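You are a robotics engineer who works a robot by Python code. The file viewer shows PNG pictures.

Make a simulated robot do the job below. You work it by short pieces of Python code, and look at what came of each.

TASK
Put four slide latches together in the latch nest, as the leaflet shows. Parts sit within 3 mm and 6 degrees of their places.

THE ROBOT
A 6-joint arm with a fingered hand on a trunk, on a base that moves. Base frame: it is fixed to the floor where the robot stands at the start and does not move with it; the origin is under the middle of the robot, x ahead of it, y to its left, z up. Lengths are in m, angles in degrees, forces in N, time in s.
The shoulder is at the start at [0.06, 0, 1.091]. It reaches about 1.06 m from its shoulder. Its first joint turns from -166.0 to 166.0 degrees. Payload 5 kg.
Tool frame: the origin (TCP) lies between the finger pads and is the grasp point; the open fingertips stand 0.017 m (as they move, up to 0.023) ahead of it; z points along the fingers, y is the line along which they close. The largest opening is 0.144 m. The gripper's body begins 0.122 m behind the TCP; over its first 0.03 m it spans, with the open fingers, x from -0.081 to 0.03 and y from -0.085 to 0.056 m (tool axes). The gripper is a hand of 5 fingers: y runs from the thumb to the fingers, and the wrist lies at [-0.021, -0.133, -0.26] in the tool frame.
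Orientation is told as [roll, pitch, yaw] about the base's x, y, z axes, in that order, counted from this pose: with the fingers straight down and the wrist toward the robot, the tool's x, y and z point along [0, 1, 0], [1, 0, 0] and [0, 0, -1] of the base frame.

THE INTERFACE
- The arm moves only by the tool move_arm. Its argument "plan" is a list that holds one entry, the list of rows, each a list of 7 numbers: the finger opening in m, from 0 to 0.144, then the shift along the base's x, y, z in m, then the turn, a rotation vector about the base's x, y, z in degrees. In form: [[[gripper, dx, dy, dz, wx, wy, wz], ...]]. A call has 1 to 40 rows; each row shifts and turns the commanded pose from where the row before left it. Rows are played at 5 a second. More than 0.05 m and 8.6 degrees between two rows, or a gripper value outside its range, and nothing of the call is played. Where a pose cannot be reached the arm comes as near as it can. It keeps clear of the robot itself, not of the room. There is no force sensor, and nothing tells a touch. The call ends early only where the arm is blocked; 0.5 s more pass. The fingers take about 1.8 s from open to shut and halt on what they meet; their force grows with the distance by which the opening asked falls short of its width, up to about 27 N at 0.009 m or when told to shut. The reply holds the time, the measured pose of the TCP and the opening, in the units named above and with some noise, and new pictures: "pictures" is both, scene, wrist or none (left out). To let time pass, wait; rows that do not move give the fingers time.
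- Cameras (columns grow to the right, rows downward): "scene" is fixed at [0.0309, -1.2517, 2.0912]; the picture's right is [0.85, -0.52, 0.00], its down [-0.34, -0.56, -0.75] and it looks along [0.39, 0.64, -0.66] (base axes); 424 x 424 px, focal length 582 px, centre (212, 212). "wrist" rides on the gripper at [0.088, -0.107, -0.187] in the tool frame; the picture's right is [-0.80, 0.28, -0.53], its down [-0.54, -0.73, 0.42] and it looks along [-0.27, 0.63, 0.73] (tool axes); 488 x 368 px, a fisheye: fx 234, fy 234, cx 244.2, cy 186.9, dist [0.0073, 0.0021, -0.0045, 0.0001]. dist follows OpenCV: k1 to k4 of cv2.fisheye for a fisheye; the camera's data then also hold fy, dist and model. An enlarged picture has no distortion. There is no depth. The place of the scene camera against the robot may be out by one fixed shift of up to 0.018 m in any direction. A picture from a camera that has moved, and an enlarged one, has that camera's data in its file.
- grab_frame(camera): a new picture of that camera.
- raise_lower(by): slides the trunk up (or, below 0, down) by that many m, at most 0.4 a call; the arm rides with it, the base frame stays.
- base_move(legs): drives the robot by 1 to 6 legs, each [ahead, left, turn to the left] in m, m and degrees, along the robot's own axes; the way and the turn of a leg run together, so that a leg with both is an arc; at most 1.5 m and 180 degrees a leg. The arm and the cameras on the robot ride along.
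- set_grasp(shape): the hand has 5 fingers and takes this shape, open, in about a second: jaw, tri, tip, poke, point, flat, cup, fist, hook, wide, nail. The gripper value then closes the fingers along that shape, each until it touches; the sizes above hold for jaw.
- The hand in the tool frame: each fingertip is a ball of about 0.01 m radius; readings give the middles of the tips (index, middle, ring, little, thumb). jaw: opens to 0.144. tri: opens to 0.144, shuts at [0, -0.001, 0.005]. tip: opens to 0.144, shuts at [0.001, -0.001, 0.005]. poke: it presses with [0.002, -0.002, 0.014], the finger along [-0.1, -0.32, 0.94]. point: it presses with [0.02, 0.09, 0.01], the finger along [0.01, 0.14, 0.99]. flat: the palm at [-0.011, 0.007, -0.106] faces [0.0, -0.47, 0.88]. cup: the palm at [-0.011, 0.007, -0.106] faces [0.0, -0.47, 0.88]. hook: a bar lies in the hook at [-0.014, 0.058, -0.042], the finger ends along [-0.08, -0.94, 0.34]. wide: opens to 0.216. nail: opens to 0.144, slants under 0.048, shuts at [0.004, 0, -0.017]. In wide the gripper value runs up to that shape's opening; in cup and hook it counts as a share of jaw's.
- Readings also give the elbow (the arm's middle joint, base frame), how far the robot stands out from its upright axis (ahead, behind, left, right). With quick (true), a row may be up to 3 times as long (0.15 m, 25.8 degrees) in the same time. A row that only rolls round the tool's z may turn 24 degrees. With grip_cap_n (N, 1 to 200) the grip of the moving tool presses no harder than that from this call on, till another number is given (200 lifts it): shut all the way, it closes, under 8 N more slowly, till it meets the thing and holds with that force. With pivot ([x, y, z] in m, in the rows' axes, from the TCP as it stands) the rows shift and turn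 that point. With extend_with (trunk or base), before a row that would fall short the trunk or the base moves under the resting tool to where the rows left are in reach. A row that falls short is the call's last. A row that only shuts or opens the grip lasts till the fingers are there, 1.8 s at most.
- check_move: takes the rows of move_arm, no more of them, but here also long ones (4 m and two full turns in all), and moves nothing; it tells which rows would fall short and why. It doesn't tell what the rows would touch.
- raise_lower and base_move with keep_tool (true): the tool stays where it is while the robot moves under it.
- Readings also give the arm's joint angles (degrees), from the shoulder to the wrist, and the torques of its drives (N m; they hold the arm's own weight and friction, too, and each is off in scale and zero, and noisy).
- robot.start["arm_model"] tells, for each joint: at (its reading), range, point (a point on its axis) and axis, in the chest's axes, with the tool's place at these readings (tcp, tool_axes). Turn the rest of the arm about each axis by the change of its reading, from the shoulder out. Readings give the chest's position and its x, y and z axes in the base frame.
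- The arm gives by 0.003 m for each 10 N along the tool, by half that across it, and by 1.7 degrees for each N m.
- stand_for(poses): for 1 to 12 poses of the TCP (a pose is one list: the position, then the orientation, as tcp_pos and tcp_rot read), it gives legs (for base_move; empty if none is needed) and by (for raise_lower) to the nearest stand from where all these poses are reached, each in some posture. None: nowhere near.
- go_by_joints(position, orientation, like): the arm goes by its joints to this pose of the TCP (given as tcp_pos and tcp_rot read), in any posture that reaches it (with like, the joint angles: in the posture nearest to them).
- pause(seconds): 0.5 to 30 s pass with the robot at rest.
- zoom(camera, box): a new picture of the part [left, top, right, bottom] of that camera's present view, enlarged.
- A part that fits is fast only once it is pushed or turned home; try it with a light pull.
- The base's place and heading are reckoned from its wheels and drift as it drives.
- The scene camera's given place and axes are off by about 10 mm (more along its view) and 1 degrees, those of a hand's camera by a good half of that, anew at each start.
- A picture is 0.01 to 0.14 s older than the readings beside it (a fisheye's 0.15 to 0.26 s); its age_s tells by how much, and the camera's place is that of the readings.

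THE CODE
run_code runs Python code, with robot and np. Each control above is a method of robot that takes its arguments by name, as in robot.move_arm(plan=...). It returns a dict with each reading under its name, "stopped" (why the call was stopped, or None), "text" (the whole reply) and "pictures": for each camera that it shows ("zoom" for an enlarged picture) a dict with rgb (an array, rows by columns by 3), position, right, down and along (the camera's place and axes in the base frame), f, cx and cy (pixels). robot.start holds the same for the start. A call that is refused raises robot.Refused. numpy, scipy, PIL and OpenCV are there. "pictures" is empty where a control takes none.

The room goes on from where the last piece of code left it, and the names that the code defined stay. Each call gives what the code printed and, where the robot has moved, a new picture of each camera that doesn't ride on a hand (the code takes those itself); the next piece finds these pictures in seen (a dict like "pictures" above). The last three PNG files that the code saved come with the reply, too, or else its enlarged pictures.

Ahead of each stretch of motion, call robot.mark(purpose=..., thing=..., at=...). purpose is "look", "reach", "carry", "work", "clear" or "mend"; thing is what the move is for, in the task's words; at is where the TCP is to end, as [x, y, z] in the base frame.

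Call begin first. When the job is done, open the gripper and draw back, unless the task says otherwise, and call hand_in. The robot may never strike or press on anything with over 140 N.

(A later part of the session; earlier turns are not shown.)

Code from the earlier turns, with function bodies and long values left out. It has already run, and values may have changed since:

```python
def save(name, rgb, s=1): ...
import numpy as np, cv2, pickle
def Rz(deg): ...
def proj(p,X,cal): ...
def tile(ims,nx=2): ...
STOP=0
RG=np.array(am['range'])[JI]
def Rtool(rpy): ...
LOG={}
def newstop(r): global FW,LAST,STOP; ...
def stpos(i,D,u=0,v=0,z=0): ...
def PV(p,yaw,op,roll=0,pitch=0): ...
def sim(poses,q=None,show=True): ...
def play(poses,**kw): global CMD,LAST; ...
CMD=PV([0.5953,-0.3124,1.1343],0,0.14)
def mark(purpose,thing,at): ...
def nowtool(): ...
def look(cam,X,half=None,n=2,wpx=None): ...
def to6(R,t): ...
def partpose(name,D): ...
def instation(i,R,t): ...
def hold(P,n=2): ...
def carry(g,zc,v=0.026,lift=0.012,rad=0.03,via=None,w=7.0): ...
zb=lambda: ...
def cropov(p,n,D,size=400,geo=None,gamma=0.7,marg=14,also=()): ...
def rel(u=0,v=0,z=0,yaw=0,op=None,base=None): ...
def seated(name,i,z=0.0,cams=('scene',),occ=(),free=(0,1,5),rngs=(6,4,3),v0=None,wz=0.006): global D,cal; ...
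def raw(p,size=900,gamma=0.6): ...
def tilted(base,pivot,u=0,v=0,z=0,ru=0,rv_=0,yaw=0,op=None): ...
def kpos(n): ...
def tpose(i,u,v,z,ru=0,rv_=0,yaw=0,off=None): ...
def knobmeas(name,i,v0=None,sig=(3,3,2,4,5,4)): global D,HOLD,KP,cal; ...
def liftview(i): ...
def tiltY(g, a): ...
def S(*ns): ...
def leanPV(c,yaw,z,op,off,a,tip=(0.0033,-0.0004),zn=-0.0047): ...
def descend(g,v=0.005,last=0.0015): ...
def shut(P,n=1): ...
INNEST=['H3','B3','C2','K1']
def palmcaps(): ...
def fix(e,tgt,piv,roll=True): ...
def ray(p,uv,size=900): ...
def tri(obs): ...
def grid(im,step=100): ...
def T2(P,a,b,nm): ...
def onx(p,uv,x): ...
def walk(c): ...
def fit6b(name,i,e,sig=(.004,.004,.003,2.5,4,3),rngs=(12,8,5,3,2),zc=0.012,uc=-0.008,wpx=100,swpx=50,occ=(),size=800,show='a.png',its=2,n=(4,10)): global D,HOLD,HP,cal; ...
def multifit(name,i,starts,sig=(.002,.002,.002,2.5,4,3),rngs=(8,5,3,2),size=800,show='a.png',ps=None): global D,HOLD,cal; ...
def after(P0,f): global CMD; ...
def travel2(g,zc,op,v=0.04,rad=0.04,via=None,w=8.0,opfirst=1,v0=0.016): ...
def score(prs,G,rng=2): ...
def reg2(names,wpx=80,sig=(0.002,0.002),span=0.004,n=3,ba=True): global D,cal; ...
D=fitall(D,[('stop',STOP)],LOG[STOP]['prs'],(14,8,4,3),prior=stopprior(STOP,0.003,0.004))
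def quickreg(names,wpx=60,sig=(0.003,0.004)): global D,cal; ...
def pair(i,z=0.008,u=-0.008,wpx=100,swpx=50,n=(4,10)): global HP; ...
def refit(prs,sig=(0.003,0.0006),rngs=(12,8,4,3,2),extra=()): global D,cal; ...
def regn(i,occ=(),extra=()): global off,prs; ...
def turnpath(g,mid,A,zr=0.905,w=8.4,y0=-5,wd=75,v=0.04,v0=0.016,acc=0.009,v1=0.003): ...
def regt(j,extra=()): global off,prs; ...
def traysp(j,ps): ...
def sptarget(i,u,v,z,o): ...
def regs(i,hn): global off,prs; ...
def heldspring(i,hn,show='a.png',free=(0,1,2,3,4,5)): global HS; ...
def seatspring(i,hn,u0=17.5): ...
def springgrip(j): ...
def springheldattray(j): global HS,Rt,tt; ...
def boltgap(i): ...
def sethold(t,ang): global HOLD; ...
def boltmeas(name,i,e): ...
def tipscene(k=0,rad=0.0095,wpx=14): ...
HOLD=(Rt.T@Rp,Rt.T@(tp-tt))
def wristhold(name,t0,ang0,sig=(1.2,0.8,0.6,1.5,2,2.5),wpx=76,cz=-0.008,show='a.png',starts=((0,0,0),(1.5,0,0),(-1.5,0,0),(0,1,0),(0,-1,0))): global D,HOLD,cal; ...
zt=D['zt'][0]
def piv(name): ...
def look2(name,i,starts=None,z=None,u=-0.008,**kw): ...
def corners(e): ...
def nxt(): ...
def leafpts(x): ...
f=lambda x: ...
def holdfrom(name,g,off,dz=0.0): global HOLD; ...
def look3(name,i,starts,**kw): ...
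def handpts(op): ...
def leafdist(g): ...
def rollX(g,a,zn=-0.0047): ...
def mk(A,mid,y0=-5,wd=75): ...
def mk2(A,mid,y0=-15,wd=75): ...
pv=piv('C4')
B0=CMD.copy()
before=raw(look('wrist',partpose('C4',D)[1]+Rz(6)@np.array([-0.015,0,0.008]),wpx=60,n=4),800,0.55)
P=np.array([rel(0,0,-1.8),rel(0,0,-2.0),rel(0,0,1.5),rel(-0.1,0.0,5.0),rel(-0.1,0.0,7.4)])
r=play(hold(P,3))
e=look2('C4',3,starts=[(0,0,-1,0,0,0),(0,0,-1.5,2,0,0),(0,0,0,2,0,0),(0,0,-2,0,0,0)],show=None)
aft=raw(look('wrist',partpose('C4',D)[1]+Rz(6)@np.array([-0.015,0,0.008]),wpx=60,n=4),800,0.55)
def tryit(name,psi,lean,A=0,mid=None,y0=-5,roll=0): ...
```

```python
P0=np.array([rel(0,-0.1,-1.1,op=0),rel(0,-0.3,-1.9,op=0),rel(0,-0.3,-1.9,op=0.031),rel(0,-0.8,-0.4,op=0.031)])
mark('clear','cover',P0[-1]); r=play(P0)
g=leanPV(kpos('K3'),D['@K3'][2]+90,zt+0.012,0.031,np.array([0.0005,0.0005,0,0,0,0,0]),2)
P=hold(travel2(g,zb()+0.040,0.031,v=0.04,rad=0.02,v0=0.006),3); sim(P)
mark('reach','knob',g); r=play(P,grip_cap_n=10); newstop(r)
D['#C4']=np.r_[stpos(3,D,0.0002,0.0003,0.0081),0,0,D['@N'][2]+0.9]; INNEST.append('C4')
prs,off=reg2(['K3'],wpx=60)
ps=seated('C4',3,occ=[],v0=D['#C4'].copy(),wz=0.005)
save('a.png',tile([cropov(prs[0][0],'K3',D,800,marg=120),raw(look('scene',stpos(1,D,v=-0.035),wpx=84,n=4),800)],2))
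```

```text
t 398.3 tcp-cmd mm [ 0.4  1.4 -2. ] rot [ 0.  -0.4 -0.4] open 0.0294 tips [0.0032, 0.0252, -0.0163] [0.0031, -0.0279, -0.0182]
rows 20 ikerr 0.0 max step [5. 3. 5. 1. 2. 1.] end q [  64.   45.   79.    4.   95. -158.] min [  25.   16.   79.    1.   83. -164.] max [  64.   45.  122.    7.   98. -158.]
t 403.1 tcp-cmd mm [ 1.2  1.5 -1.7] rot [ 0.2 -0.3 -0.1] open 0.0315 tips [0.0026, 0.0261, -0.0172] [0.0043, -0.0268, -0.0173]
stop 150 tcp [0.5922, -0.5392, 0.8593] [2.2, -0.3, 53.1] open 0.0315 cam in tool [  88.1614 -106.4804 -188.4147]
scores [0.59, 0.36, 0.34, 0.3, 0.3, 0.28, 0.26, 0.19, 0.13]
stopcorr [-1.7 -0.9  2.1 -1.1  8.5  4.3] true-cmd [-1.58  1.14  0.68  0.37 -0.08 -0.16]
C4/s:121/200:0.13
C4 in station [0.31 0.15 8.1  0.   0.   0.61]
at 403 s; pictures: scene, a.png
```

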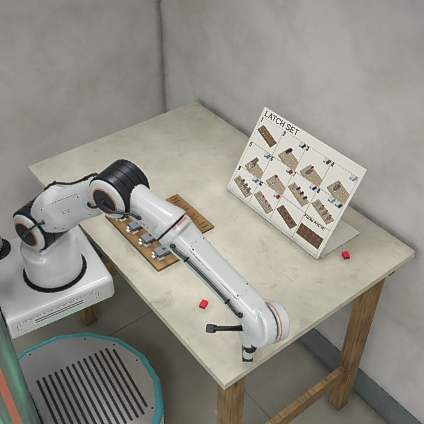

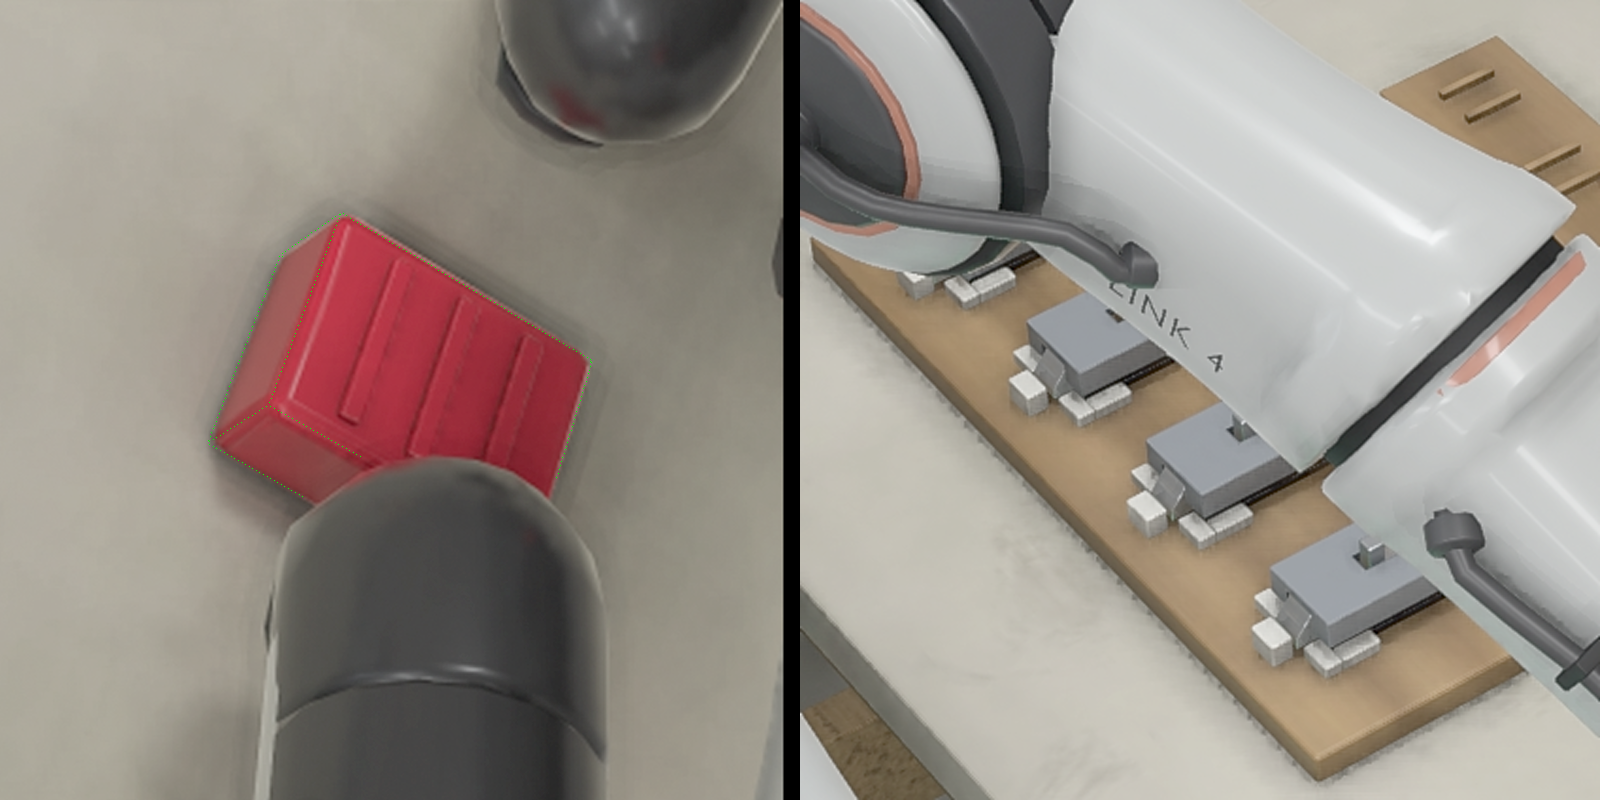

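```python
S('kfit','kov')
off=np.array([-0.0011,0.00125,0.0,0,0,-0.15,0])
g=leanPV(kpos('K3'),D['@K3'][2]+90,zt-0.0053,0.031,off,2)
mark('reach','knob',g)
P=shut(descend(g)); sim(P); r=play(P,grip_cap_n=10)
holdfrom('K3',g,off,0.002)
if 0.008<r['opening']<0.018:
    h=tpose(1,-5.7,-1.0,30.5,5,5,0.5,np.array([0.0024,0.0014,-0.0005,0,0,-0.3,0])); h[6]=0; print(np.round(h,4))
    mark('carry','knob',h)
    P=carry(h,zb()+0.040,v=0.028,rad=0.02); P[:,6]=0; P=hold(P,3); sim(P)
    r=play(P); newstop(r)
    Rt,tt=nowtool(); D['#K3']=to6(Rt@HOLD[0],tt+Rt@HOLD[1]); cal=D
    regn(1,['K3']); knobmeas('K3',1)
```

```text
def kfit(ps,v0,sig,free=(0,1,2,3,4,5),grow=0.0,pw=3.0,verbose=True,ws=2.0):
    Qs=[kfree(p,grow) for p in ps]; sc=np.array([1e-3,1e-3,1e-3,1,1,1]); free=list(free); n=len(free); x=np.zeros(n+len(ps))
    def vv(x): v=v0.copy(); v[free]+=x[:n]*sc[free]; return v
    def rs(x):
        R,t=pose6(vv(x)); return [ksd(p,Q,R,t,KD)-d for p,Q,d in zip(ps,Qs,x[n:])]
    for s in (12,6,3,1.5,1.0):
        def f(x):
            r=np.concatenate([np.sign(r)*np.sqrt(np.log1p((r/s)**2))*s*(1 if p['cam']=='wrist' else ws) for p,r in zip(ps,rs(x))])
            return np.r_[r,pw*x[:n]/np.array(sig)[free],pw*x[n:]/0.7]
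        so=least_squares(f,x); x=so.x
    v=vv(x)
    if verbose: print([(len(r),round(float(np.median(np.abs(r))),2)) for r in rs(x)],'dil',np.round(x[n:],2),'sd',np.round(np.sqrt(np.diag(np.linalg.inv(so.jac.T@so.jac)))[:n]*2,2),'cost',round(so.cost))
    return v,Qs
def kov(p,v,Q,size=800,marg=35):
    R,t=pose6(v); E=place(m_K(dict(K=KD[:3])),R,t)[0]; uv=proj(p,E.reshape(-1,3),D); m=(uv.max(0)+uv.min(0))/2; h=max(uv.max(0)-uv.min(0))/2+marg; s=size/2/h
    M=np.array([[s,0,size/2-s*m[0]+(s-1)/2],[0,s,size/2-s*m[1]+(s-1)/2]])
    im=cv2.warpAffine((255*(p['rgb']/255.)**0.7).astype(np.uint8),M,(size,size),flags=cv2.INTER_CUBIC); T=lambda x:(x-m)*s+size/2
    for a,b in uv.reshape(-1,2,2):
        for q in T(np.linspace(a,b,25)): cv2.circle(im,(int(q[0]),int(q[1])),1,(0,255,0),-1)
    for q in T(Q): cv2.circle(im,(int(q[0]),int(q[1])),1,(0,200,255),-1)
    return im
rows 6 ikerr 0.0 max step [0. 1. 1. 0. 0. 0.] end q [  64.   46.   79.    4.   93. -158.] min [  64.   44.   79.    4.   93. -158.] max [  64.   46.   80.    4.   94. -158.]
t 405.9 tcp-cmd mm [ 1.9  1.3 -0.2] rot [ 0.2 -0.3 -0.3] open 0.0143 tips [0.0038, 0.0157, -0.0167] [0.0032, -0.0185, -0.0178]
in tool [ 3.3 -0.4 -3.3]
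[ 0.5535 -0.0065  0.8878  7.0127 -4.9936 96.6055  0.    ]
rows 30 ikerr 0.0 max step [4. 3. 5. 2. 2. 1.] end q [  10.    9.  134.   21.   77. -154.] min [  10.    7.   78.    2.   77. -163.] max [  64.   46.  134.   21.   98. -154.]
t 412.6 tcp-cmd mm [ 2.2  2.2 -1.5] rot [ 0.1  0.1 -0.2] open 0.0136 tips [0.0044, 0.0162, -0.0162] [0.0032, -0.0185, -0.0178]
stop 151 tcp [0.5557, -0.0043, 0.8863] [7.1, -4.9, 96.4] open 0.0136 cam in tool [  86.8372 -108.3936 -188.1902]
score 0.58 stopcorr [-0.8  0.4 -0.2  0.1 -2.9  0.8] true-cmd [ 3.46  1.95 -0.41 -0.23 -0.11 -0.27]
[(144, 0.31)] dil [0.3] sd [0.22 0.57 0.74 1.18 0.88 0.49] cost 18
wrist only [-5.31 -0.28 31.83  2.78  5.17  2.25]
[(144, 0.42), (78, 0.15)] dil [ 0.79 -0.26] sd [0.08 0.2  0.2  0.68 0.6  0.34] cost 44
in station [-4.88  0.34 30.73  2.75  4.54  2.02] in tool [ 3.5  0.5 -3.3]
at 413 s; pictures: scene, b.png
```

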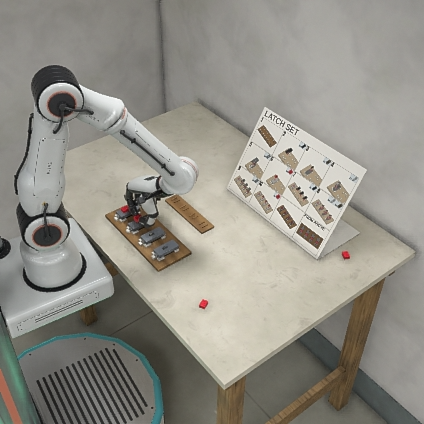

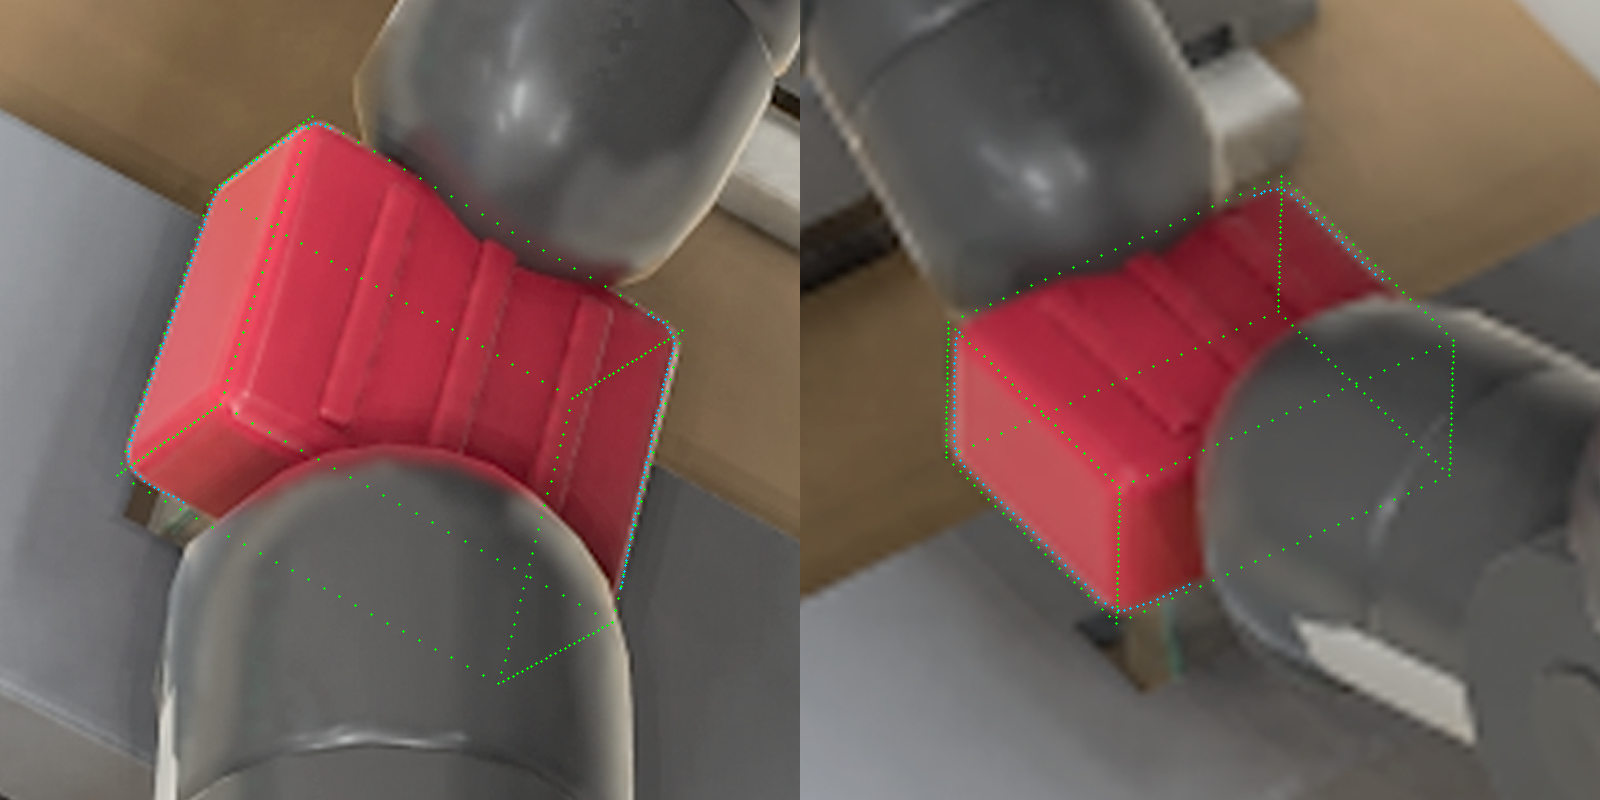

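```python
def postov(i,u,v,ps=None,size=800,half=11,yaw=0.6):
    ims=[]
    for p in (ps or KP):
        c=stpos(i,D,u/1000,v/1000,0.021); m=proj(p,c[None],D)[0]; hp=np.linalg.norm(proj(p,(c+[0,0,0.001])[None],D)[0]-m)
        sc=max(np.linalg.norm(proj(p,(c+d)[None],D)[0]-m) for d in np.eye(3)*0.001); s=size/2/(half*sc)
        M=np.array([[s,0,size/2-s*m[0]+(s-1)/2],[0,s,size/2-s*m[1]+(s-1)/2]])
        im=cv2.warpAffine((255*(p['rgb']/255.)**0.5).astype(np.uint8),M,(size,size),flags=cv2.INTER_CUBIC)
        def line(a,b,col):
            for q in (proj(p,np.linspace(a,b,30),D)-m)*s+size/2: cv2.circle(im,(int(q[0]),int(q[1])),1,col,-1)
        cs=[Rz(yaw)@np.array([a,b,0]) for a,b in ((-2.9,-2.9),(2.9,-2.9),(2.9,2.9),(-2.9,2.9))]; X=lambda c,z:stpos(i,D,(u+c[0])/1000,(v+c[1])/1000,z/1000)
        for k in range(4):
            line(X(cs[k],25.3),X(cs[(k+1)%4],25.3),(0,255,0))
            if k!=2: line(X(cs[k],15),X(cs[k],25.3),(0,255,0))
        ims.append(im)
    save('a.png',tile(ims,2))
postov(1,-6.7,0.0)
```

```text
at 413 s; pictures: a.png
```

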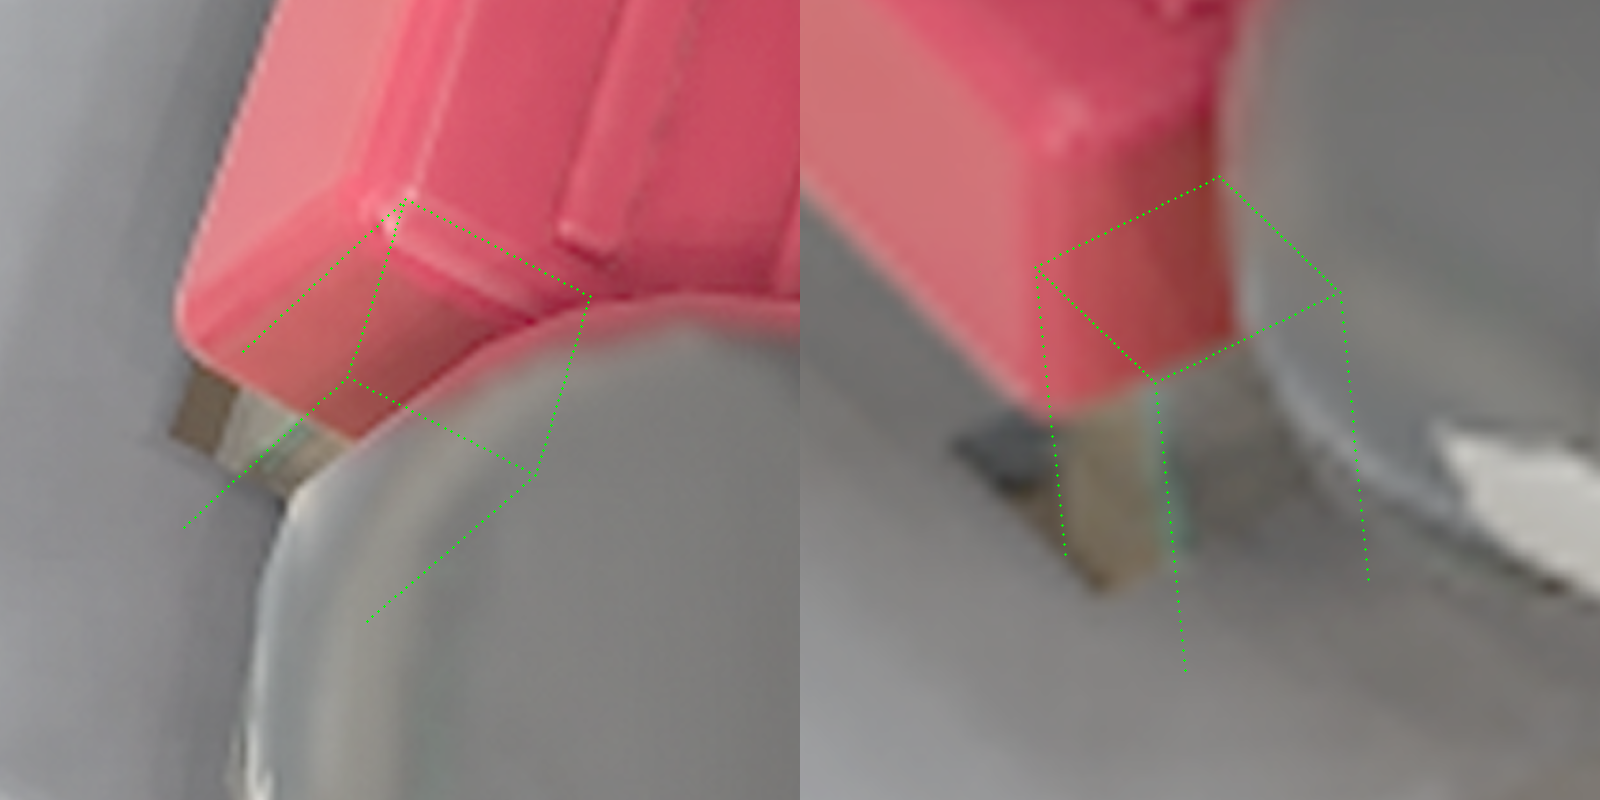

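```python
e=instation(1,*partpose('K3',D)); pv=piv('K3')
W=[fix(e,t,pv) for t in [(-5.4,-0.6,29.4,4.2,4.9,1.0),(-5.7,-1.0,27.6,5,5,0.6),(-5.7,-1.0,26.0,5,5,0.6),(-5.7,-1.0,24.9,5,5,0.6)]]
P=np.array(W); P[:,6]=0; mark('carry','knob',P[-1]); r=play(hold(P,3)); newstop(r)
def klook(name,i):
    Rt,tt=nowtool(); D['#'+name]=to6(Rt@HOLD[0],tt+Rt@HOLD[1]); regn(i,[name]); Rt,tt=nowtool(); print('expected',np.round(instation(i,Rt@HOLD[0],tt+Rt@HOLD[1]),2)); knobmeas(name,i); return instation(i,*partpose(name,D))
e=klook('K3',1)
```

```text
t 414.1 tcp-cmd mm [ 2.6  1.1 -0.9] rot [ 0.  0. -0.] open 0.0136 tips [0.0044, 0.0162, -0.0162] [0.0032, -0.0185, -0.0178]
stop 152 tcp [0.5554, -0.0067, 0.8811] [7.5, -7.2, 95.1] open 0.0136 cam in tool [  86.7878 -106.0787 -187.3235]
score 0.66 stopcorr [-0.2 -1.   0.4  0.1 -2.7  1.7] true-cmd [ 3.23  1.29 -0.41  0.03 -0.02 -0.16]
expected [-5.98 -1.64 24.91  4.94  5.19  0.82]
[(143, 0.27)] dil [0.28] sd [0.22 0.59 0.73 1.23 0.9  0.52] cost 13
wrist only [-6.4  -2.21 25.85  4.24  5.55  0.84]
[(143, 0.4), (80, 0.17)] dil [-0.01 -0.11] sd [0.09 0.22 0.21 0.67 0.59 0.34] cost 32
in station [-6.7  -2.81 26.63  5.15  6.06  1.02] in tool [ 4.5 -0.4 -5.1]
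at 414 s; pictures: scene, b.png
```

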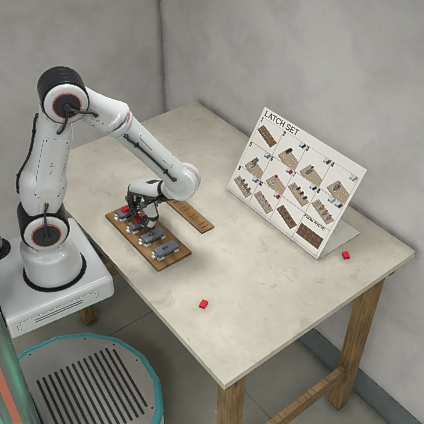

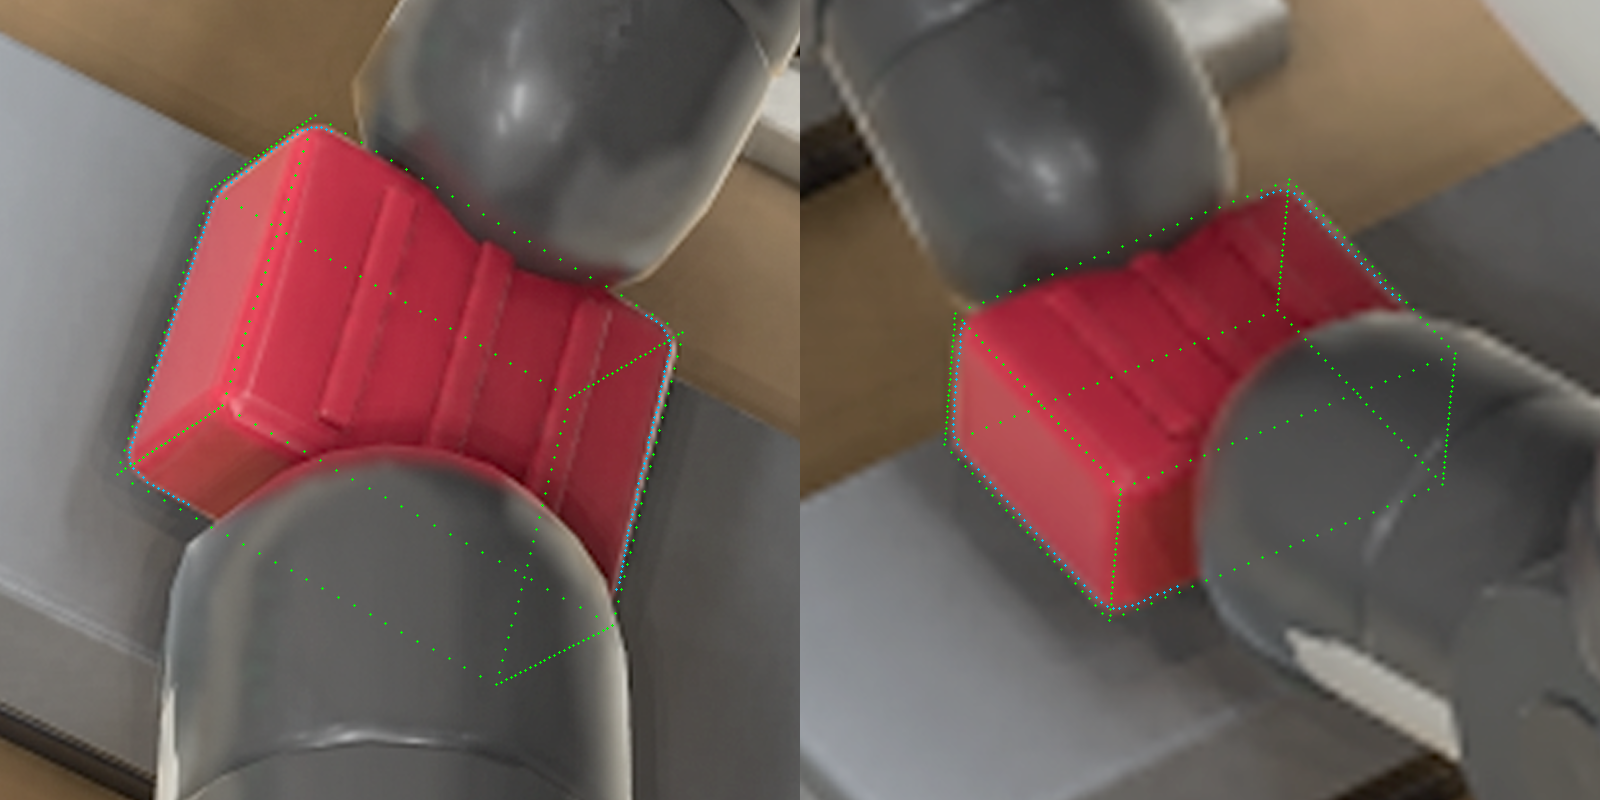

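```python
P=np.array([rel(0.6,0.7,-0.5),rel(0.7,0.8,-1.4)]); P[:,6]=0
mark('carry','knob',P[-1]); r=play(hold(P,3)); newstop(r); print([LOG[s]['r']['joint torques'] for s in (STOP-2,STOP-1,STOP)])
e=klook('K3',1)
```

```text
t 415.2 tcp-cmd mm [ 1.5  2.  -0.5] rot [ 0.   0.1 -0. ] open 0.0136 tips [0.0044, 0.0162, -0.0162] [0.0032, -0.0185, -0.0178]
stop 153 tcp [0.5549, -0.005, 0.8801] [7.5, -7.1, 95.1] open 0.0136 cam in tool [  86.3022 -108.3797 -189.0725]
[[1.22, -16.11, -0.24, -10.19, 1.42, 2.22, -0.14], [0.96, -17.11, -0.21, -9.61, 1.4, 2.3, -0.12], [0.76, -17.21, -0.25, -9.5, 1.36, 2.36, -0.13]]
score 0.68 stopcorr [ 0.6  0.6 -1.2  2.6  0.7  3. ] true-cmd [ 3.41  1.67 -0.17  0.14 -0.05 -0.16]
expected [-5.77 -1.65 25.48  5.18  6.18  1.03]
[(142, 0.3)] dil [-0.01] sd [0.22 0.59 0.73 1.21 0.9  0.52] cost 12
wrist only [-5.75 -1.58 25.39  4.43  6.03  0.97]
[(142, 0.44), (80, 0.28)] dil [0.51 0.15] sd [0.09 0.23 0.22 0.71 0.64 0.35] cost 59
in station [-5.22 -0.12 23.82  4.3   5.84  0.69] in tool [ 3.7  0.9 -3.3]
at 415 s; pictures: scene, b.png
```

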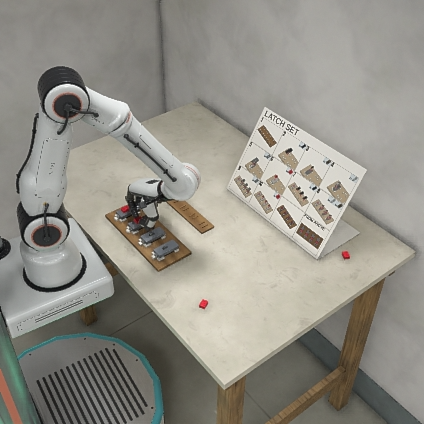

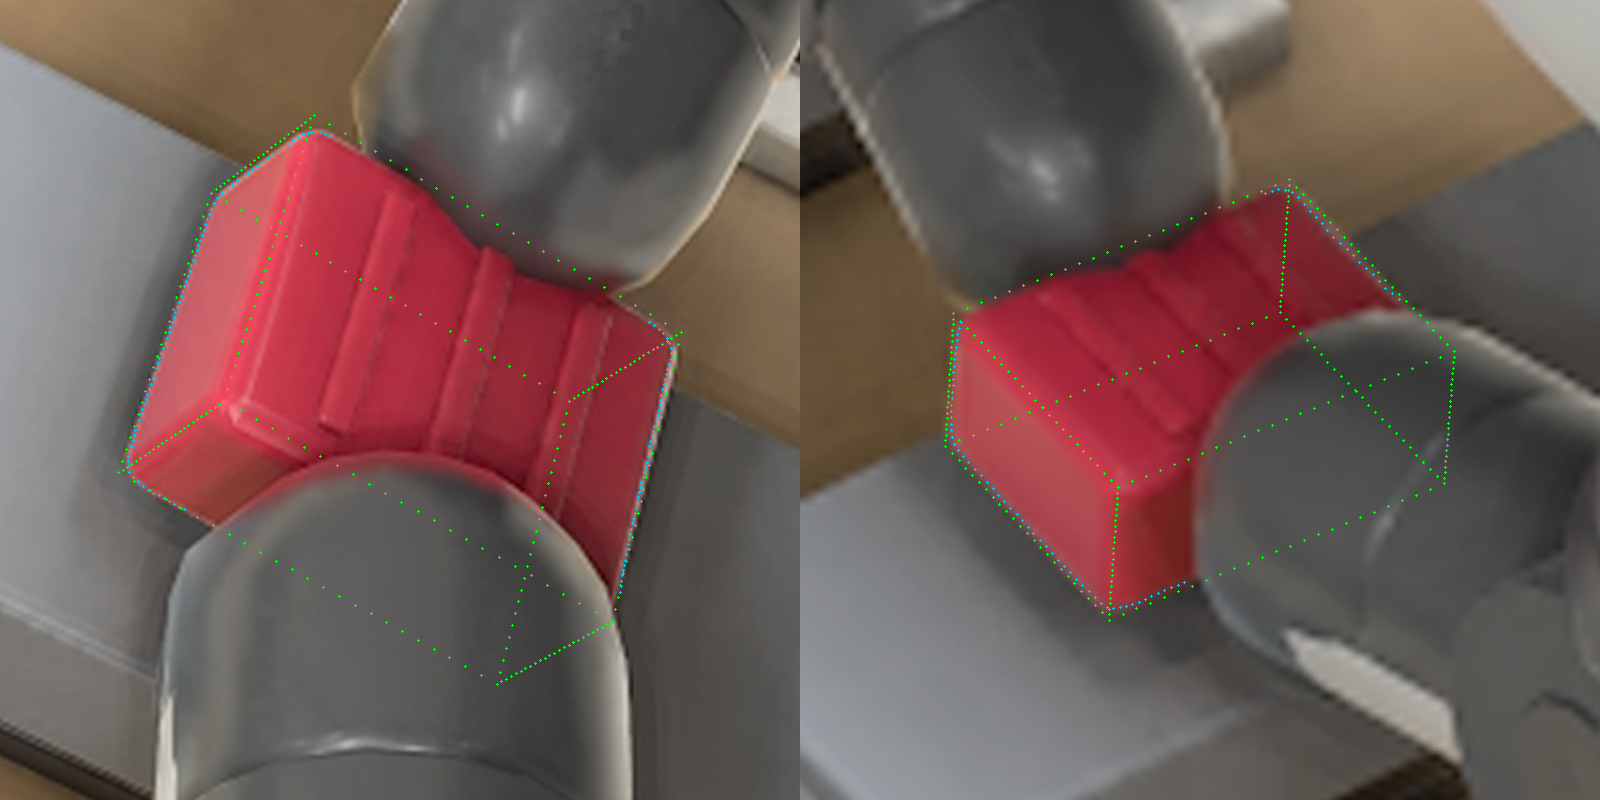

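```python
P=np.array([rel(0,0,-0.7),rel(-0.7,0.8,-1.1),rel(-1.5,1.6,-1.5),rel(-2.3,2.2,-1.9),rel(-2.8,2.4,-2.4)]); P[:,6]=0
mark('work','knob',P[-1]); r=play(hold(P,3)); newstop(r); print(r['joint torques'])
sethold((4.0,0.05,-4.2),to6(Rtool([0,0,90])@HOLD[0],HOLD[1])[3:]); e=klook('K3',1)
pw=look('wrist',stpos(1,D,u=-0.022,v=-0.002,z=0.016),wpx=75,n=4); save('a.png',raw(pw,900,0.55))
```

```text
t 416.9 tcp-cmd mm [ 1.2  1.  -0.6] rot [ 0.   0.1 -0. ] open 0.0136 tips [0.0044, 0.0162, -0.0162] [0.0032, -0.0185, -0.0178]
stop 154 tcp [0.5516, -0.0039, 0.8776] [7.5, -7.1, 95.1] open 0.0136 cam in tool [  87.6382 -107.4284 -189.0821]
[0.71, -16.43, -0.05, -9.76, 1.3, 2.41, -0.04]
score 0.7 stopcorr [ 0.9  0.3 -0.5 -2.   1.2  0.6] true-cmd [ 2.41  0.81  0.59  0.02  0.07 -0.13]
expected [-9.3   0.61 22.96  4.18  5.72  0.7 ]
[(144, 0.31)] dil [0.13] sd [0.22 0.59 0.72 1.25 0.89 0.52] cost 13
wrist only [-9.28  0.28 23.38  3.95  4.69  0.93]
[(144, 0.35), (80, 0.22)] dil [ 0.37 -0.11] sd [0.09 0.22 0.21 0.69 0.57 0.34] cost 31
in station [-9.06  0.72 22.8   4.29  4.54  0.9 ] in tool [ 3.7  0.1 -4.1]
at 417 s; pictures: scene, b.png, a.png
```

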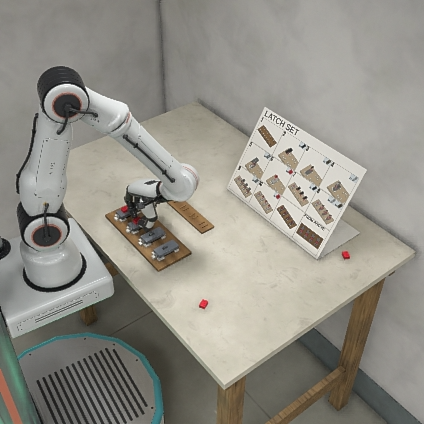

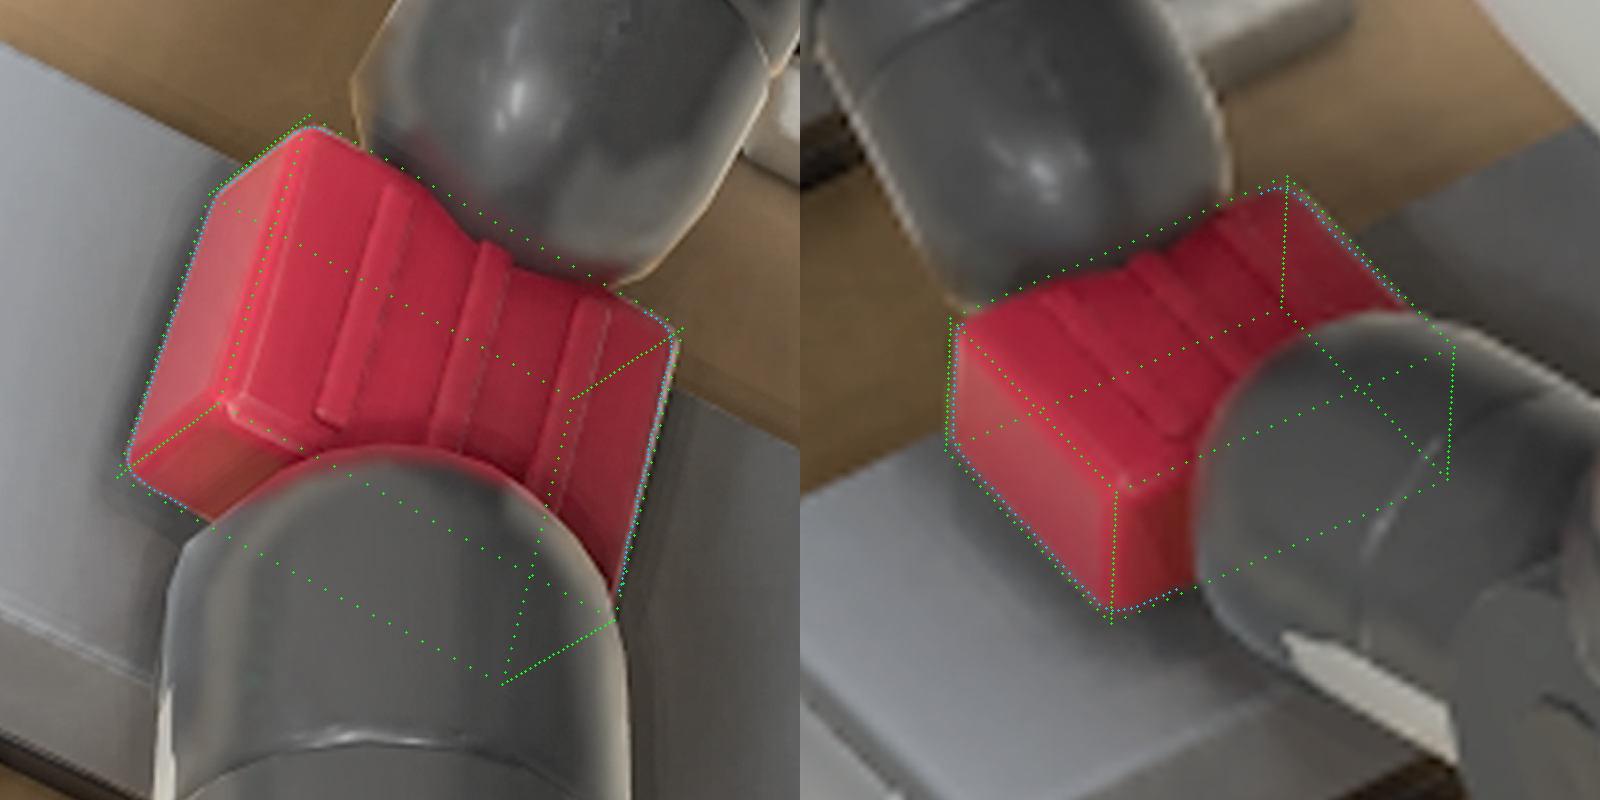

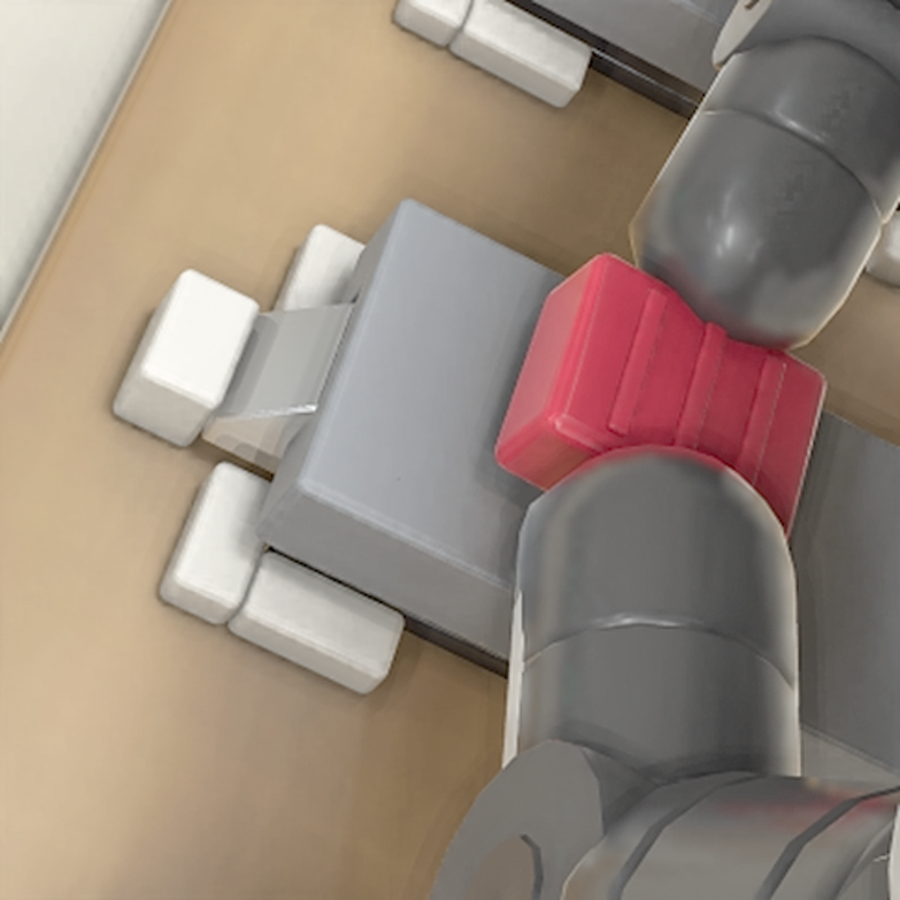

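```python
pv=piv('K3')+[0,0,0.001]; B0=CMD.copy()
P=np.array([tilted(B0,pv,0.3,-0.1,-0.8,-2.0,-2.4),tilted(B0,pv,0.6,-0.3,-1.9,-3.9,-4.6),tilted(B0,pv,0.7,-0.4,-3.6,-4.4,-5.1),tilted(B0,pv,0.7,-0.4,-6.0,-4.4,-5.1),tilted(B0,pv,0.7,-0.4,-8.2,-4.4,-5.1),tilted(B0,pv,0.7,-0.4,-9.6,-4.4,-5.1)]); P[:,6]=0
mark('work','knob',P[-1]); r=play(P[:3]); r=play(hold(P[3:],3),grip_cap_n=20); newstop(r); print(r['joint torques'])
sethold((3.8,0.05,-5.0),to6(Rtool([0,0,90])@HOLD[0],HOLD[1])[3:]); e=klook('K3',1)
before=raw(look('wrist',stpos(1,D,u=-0.022,v=-0.002,z=0.016),wpx=75,n=4),800,0.55); sb=raw(look('scene',stpos(1,D,u=-0.015,z=0.014),wpx=28,n=12),800,0.55); save('a.png',tile([before,sb],2))
```

```text
t 417.9 tcp-cmd mm [ 2.7  1.6 -0.9] rot [ 0.2 -0.2 -0.2] open 0.0137 tips [0.0044, 0.0162, -0.0162] [0.0032, -0.0185, -0.0178]
t 419.2 tcp-cmd mm [3.8 1.1 4.5] rot [ 0.4 -0.2 -0.3] open 0.0145 tips [0.004, 0.0158, -0.0175] [0.0045, -0.019, -0.0186]
stop 155 tcp [0.5554, -0.0045, 0.8734] [2.7, -3.1, 95.3] open 0.0145 cam in tool [  87.7821 -107.7022 -187.9788]
[0.83, -11.81, -0.2, -7.61, 0.38, 0.12, -0.38]
score 0.64 stopcorr [-1.3  0.1 -0.7  2.  -0.4  2.1] true-cmd [ 3.15  1.18  5.12  0.12 -0.4  -0.3 ]
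expected [-7.51  0.35 18.67  0.27 -0.4   0.75]
[(152, 0.29)] dil [0.2] sd [0.28 0.55 0.73 1.22 0.91 0.54] cost 41
wrist only [-8.01  0.3  19.41 -0.17  0.44  0.14]
[(152, 0.38), (75, 0.24)] dil [ 0.25 -0.12] sd [0.12 0.27 0.28 0.74 0.58 0.36] cost 65
in station [-7.9   0.6  19.08 -0.35  0.43  0.08] in tool [ 4.2  0.3 -5.4]
at 419 s; pictures: scene, b.png, a.png
```

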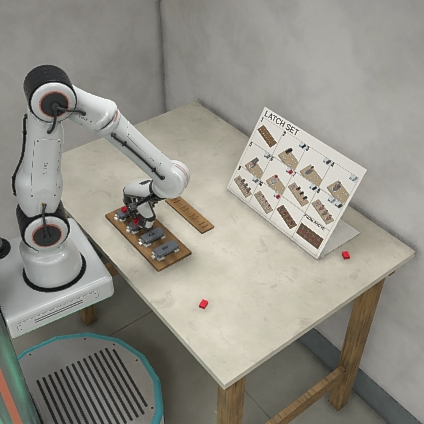

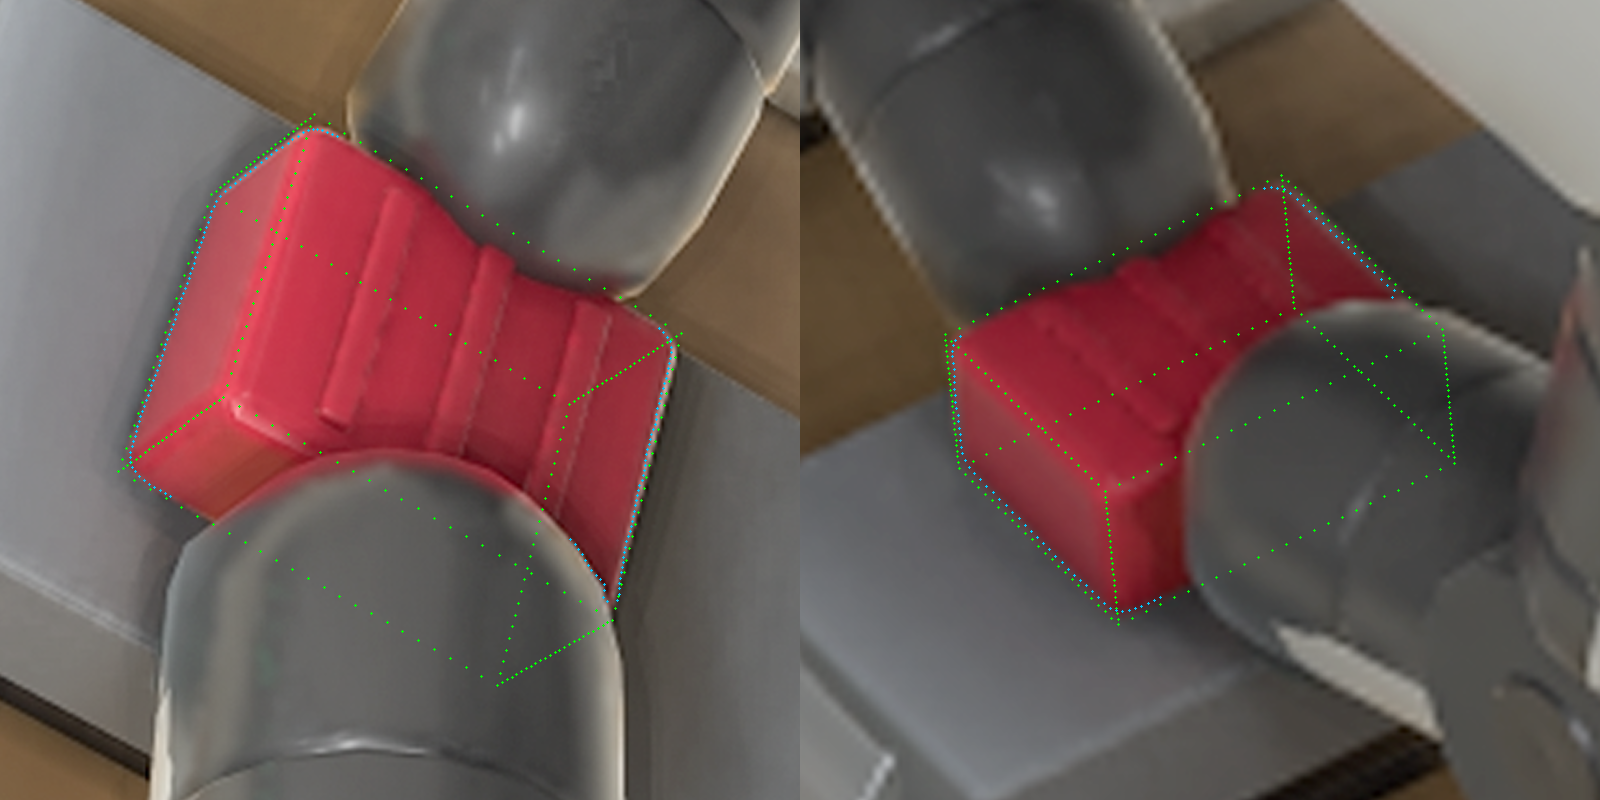

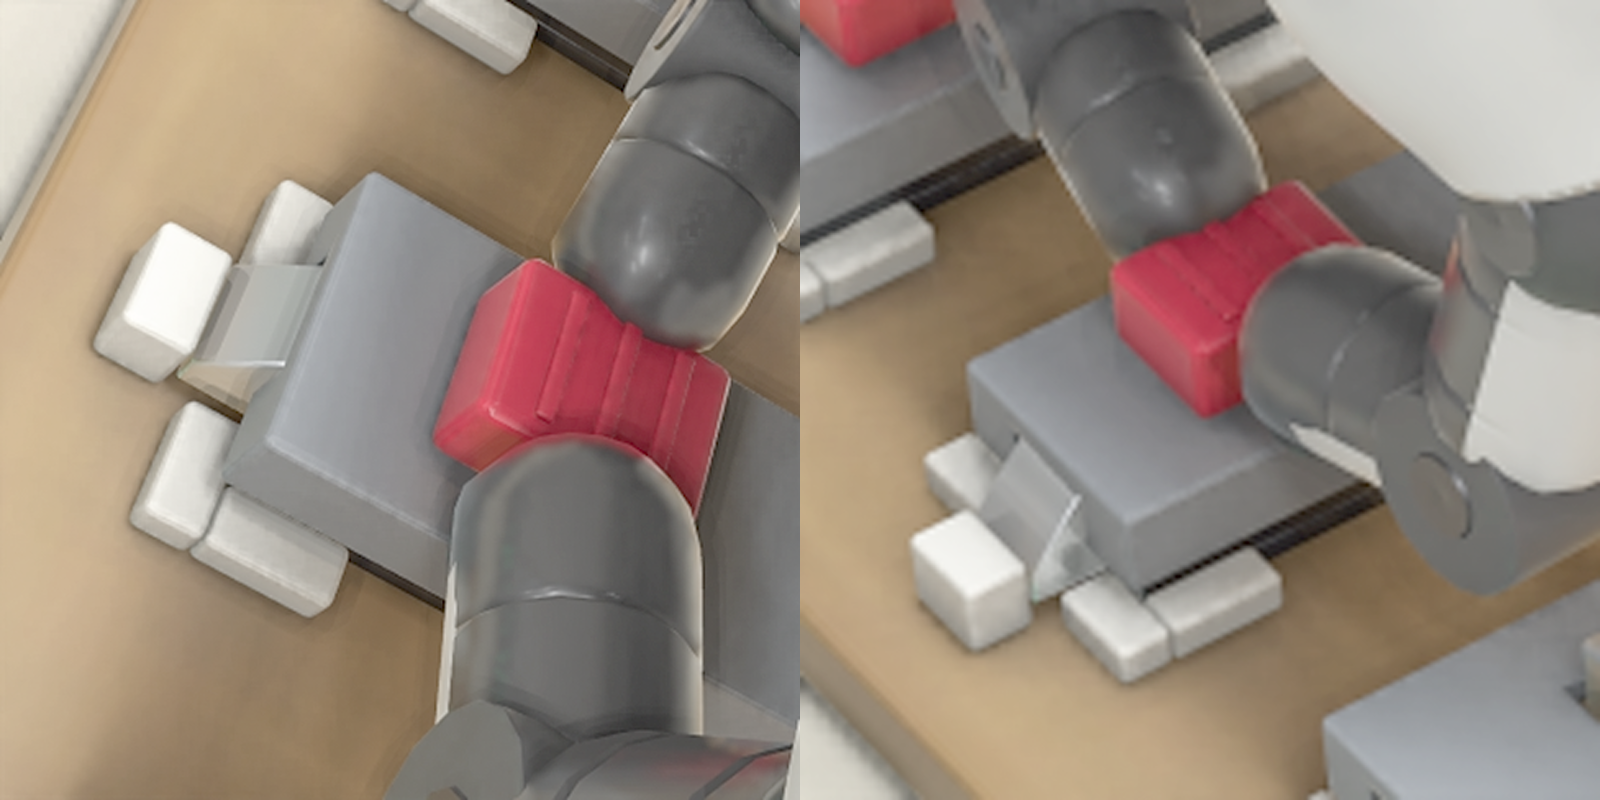

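```python
P=np.array([rel(0,0,2.5),rel(0,0,5.8),rel(0,0,8.2)]); P[:,6]=0
mark('work','knob',P[-1]); r=play(hold(P,3)); newstop(r); print(r['joint torques'])
e=klook('K3',1)
aft=raw(look('wrist',stpos(1,D,u=-0.022,v=-0.002,z=0.016),wpx=75,n=4),800,0.55); sa=raw(look('scene',stpos(1,D,u=-0.015,z=0.014),wpx=28,n=12),800,0.55); liftview(1); save('b.png',tile([before,sb,aft,sa],2))
```

```text
t 420.5 tcp-cmd mm [ 2.9  2.5 -1.6] rot [ 0.4 -0.3 -0.2] open 0.0122 tips [0.0055, 0.0163, -0.0161] [0.0041, -0.0179, -0.0183]
stop 156 tcp [0.5545, -0.0031, 0.8755] [2.7, -3.2, 95.4] open 0.0122 cam in tool [  88.5843 -107.8505 -188.6573]
[0.44, -14.86, -0.1, -9.95, 1.43, 2.32, -0.03]
score 0.66 stopcorr [-0.3 -0.1 -0.9  4.3 -2.4 -1.1] true-cmd [ 2.58  1.83 -0.62  0.12 -0.43 -0.2 ]
expected [-8.41  1.3  21.55 -0.33  0.43  0.18]
[(141, 0.29)] dil [0.07] sd [0.28 0.54 0.73 1.18 0.9  0.52] cost 12
wrist only [-8.88  0.42 21.38 -0.6  -0.73  1.48]
[(141, 0.3), (75, 0.19)] dil [-0.03 -0.22] sd [0.11 0.24 0.25 0.7  0.58 0.35] cost 25
in station [-8.96  0.37 21.55 -0.   -0.47  1.93] in tool [ 4.8 -0.6 -5.4]
w cover far top [(17.0, 0.55)] cover near bottom [(-14.85, 1.19), (-15.25, 1.14)] housing bottom [(-10.5, 0.94), (-11.75, 0.44)]
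s cover far top [(17.25, 0.26)] cover near bottom [(-14.45, 0.41), (-16.6, 0.51)] housing bottom [(-8.35, 0.15), (-11.25, 0.19)]
at 421 s; pictures: scene, b.png
```

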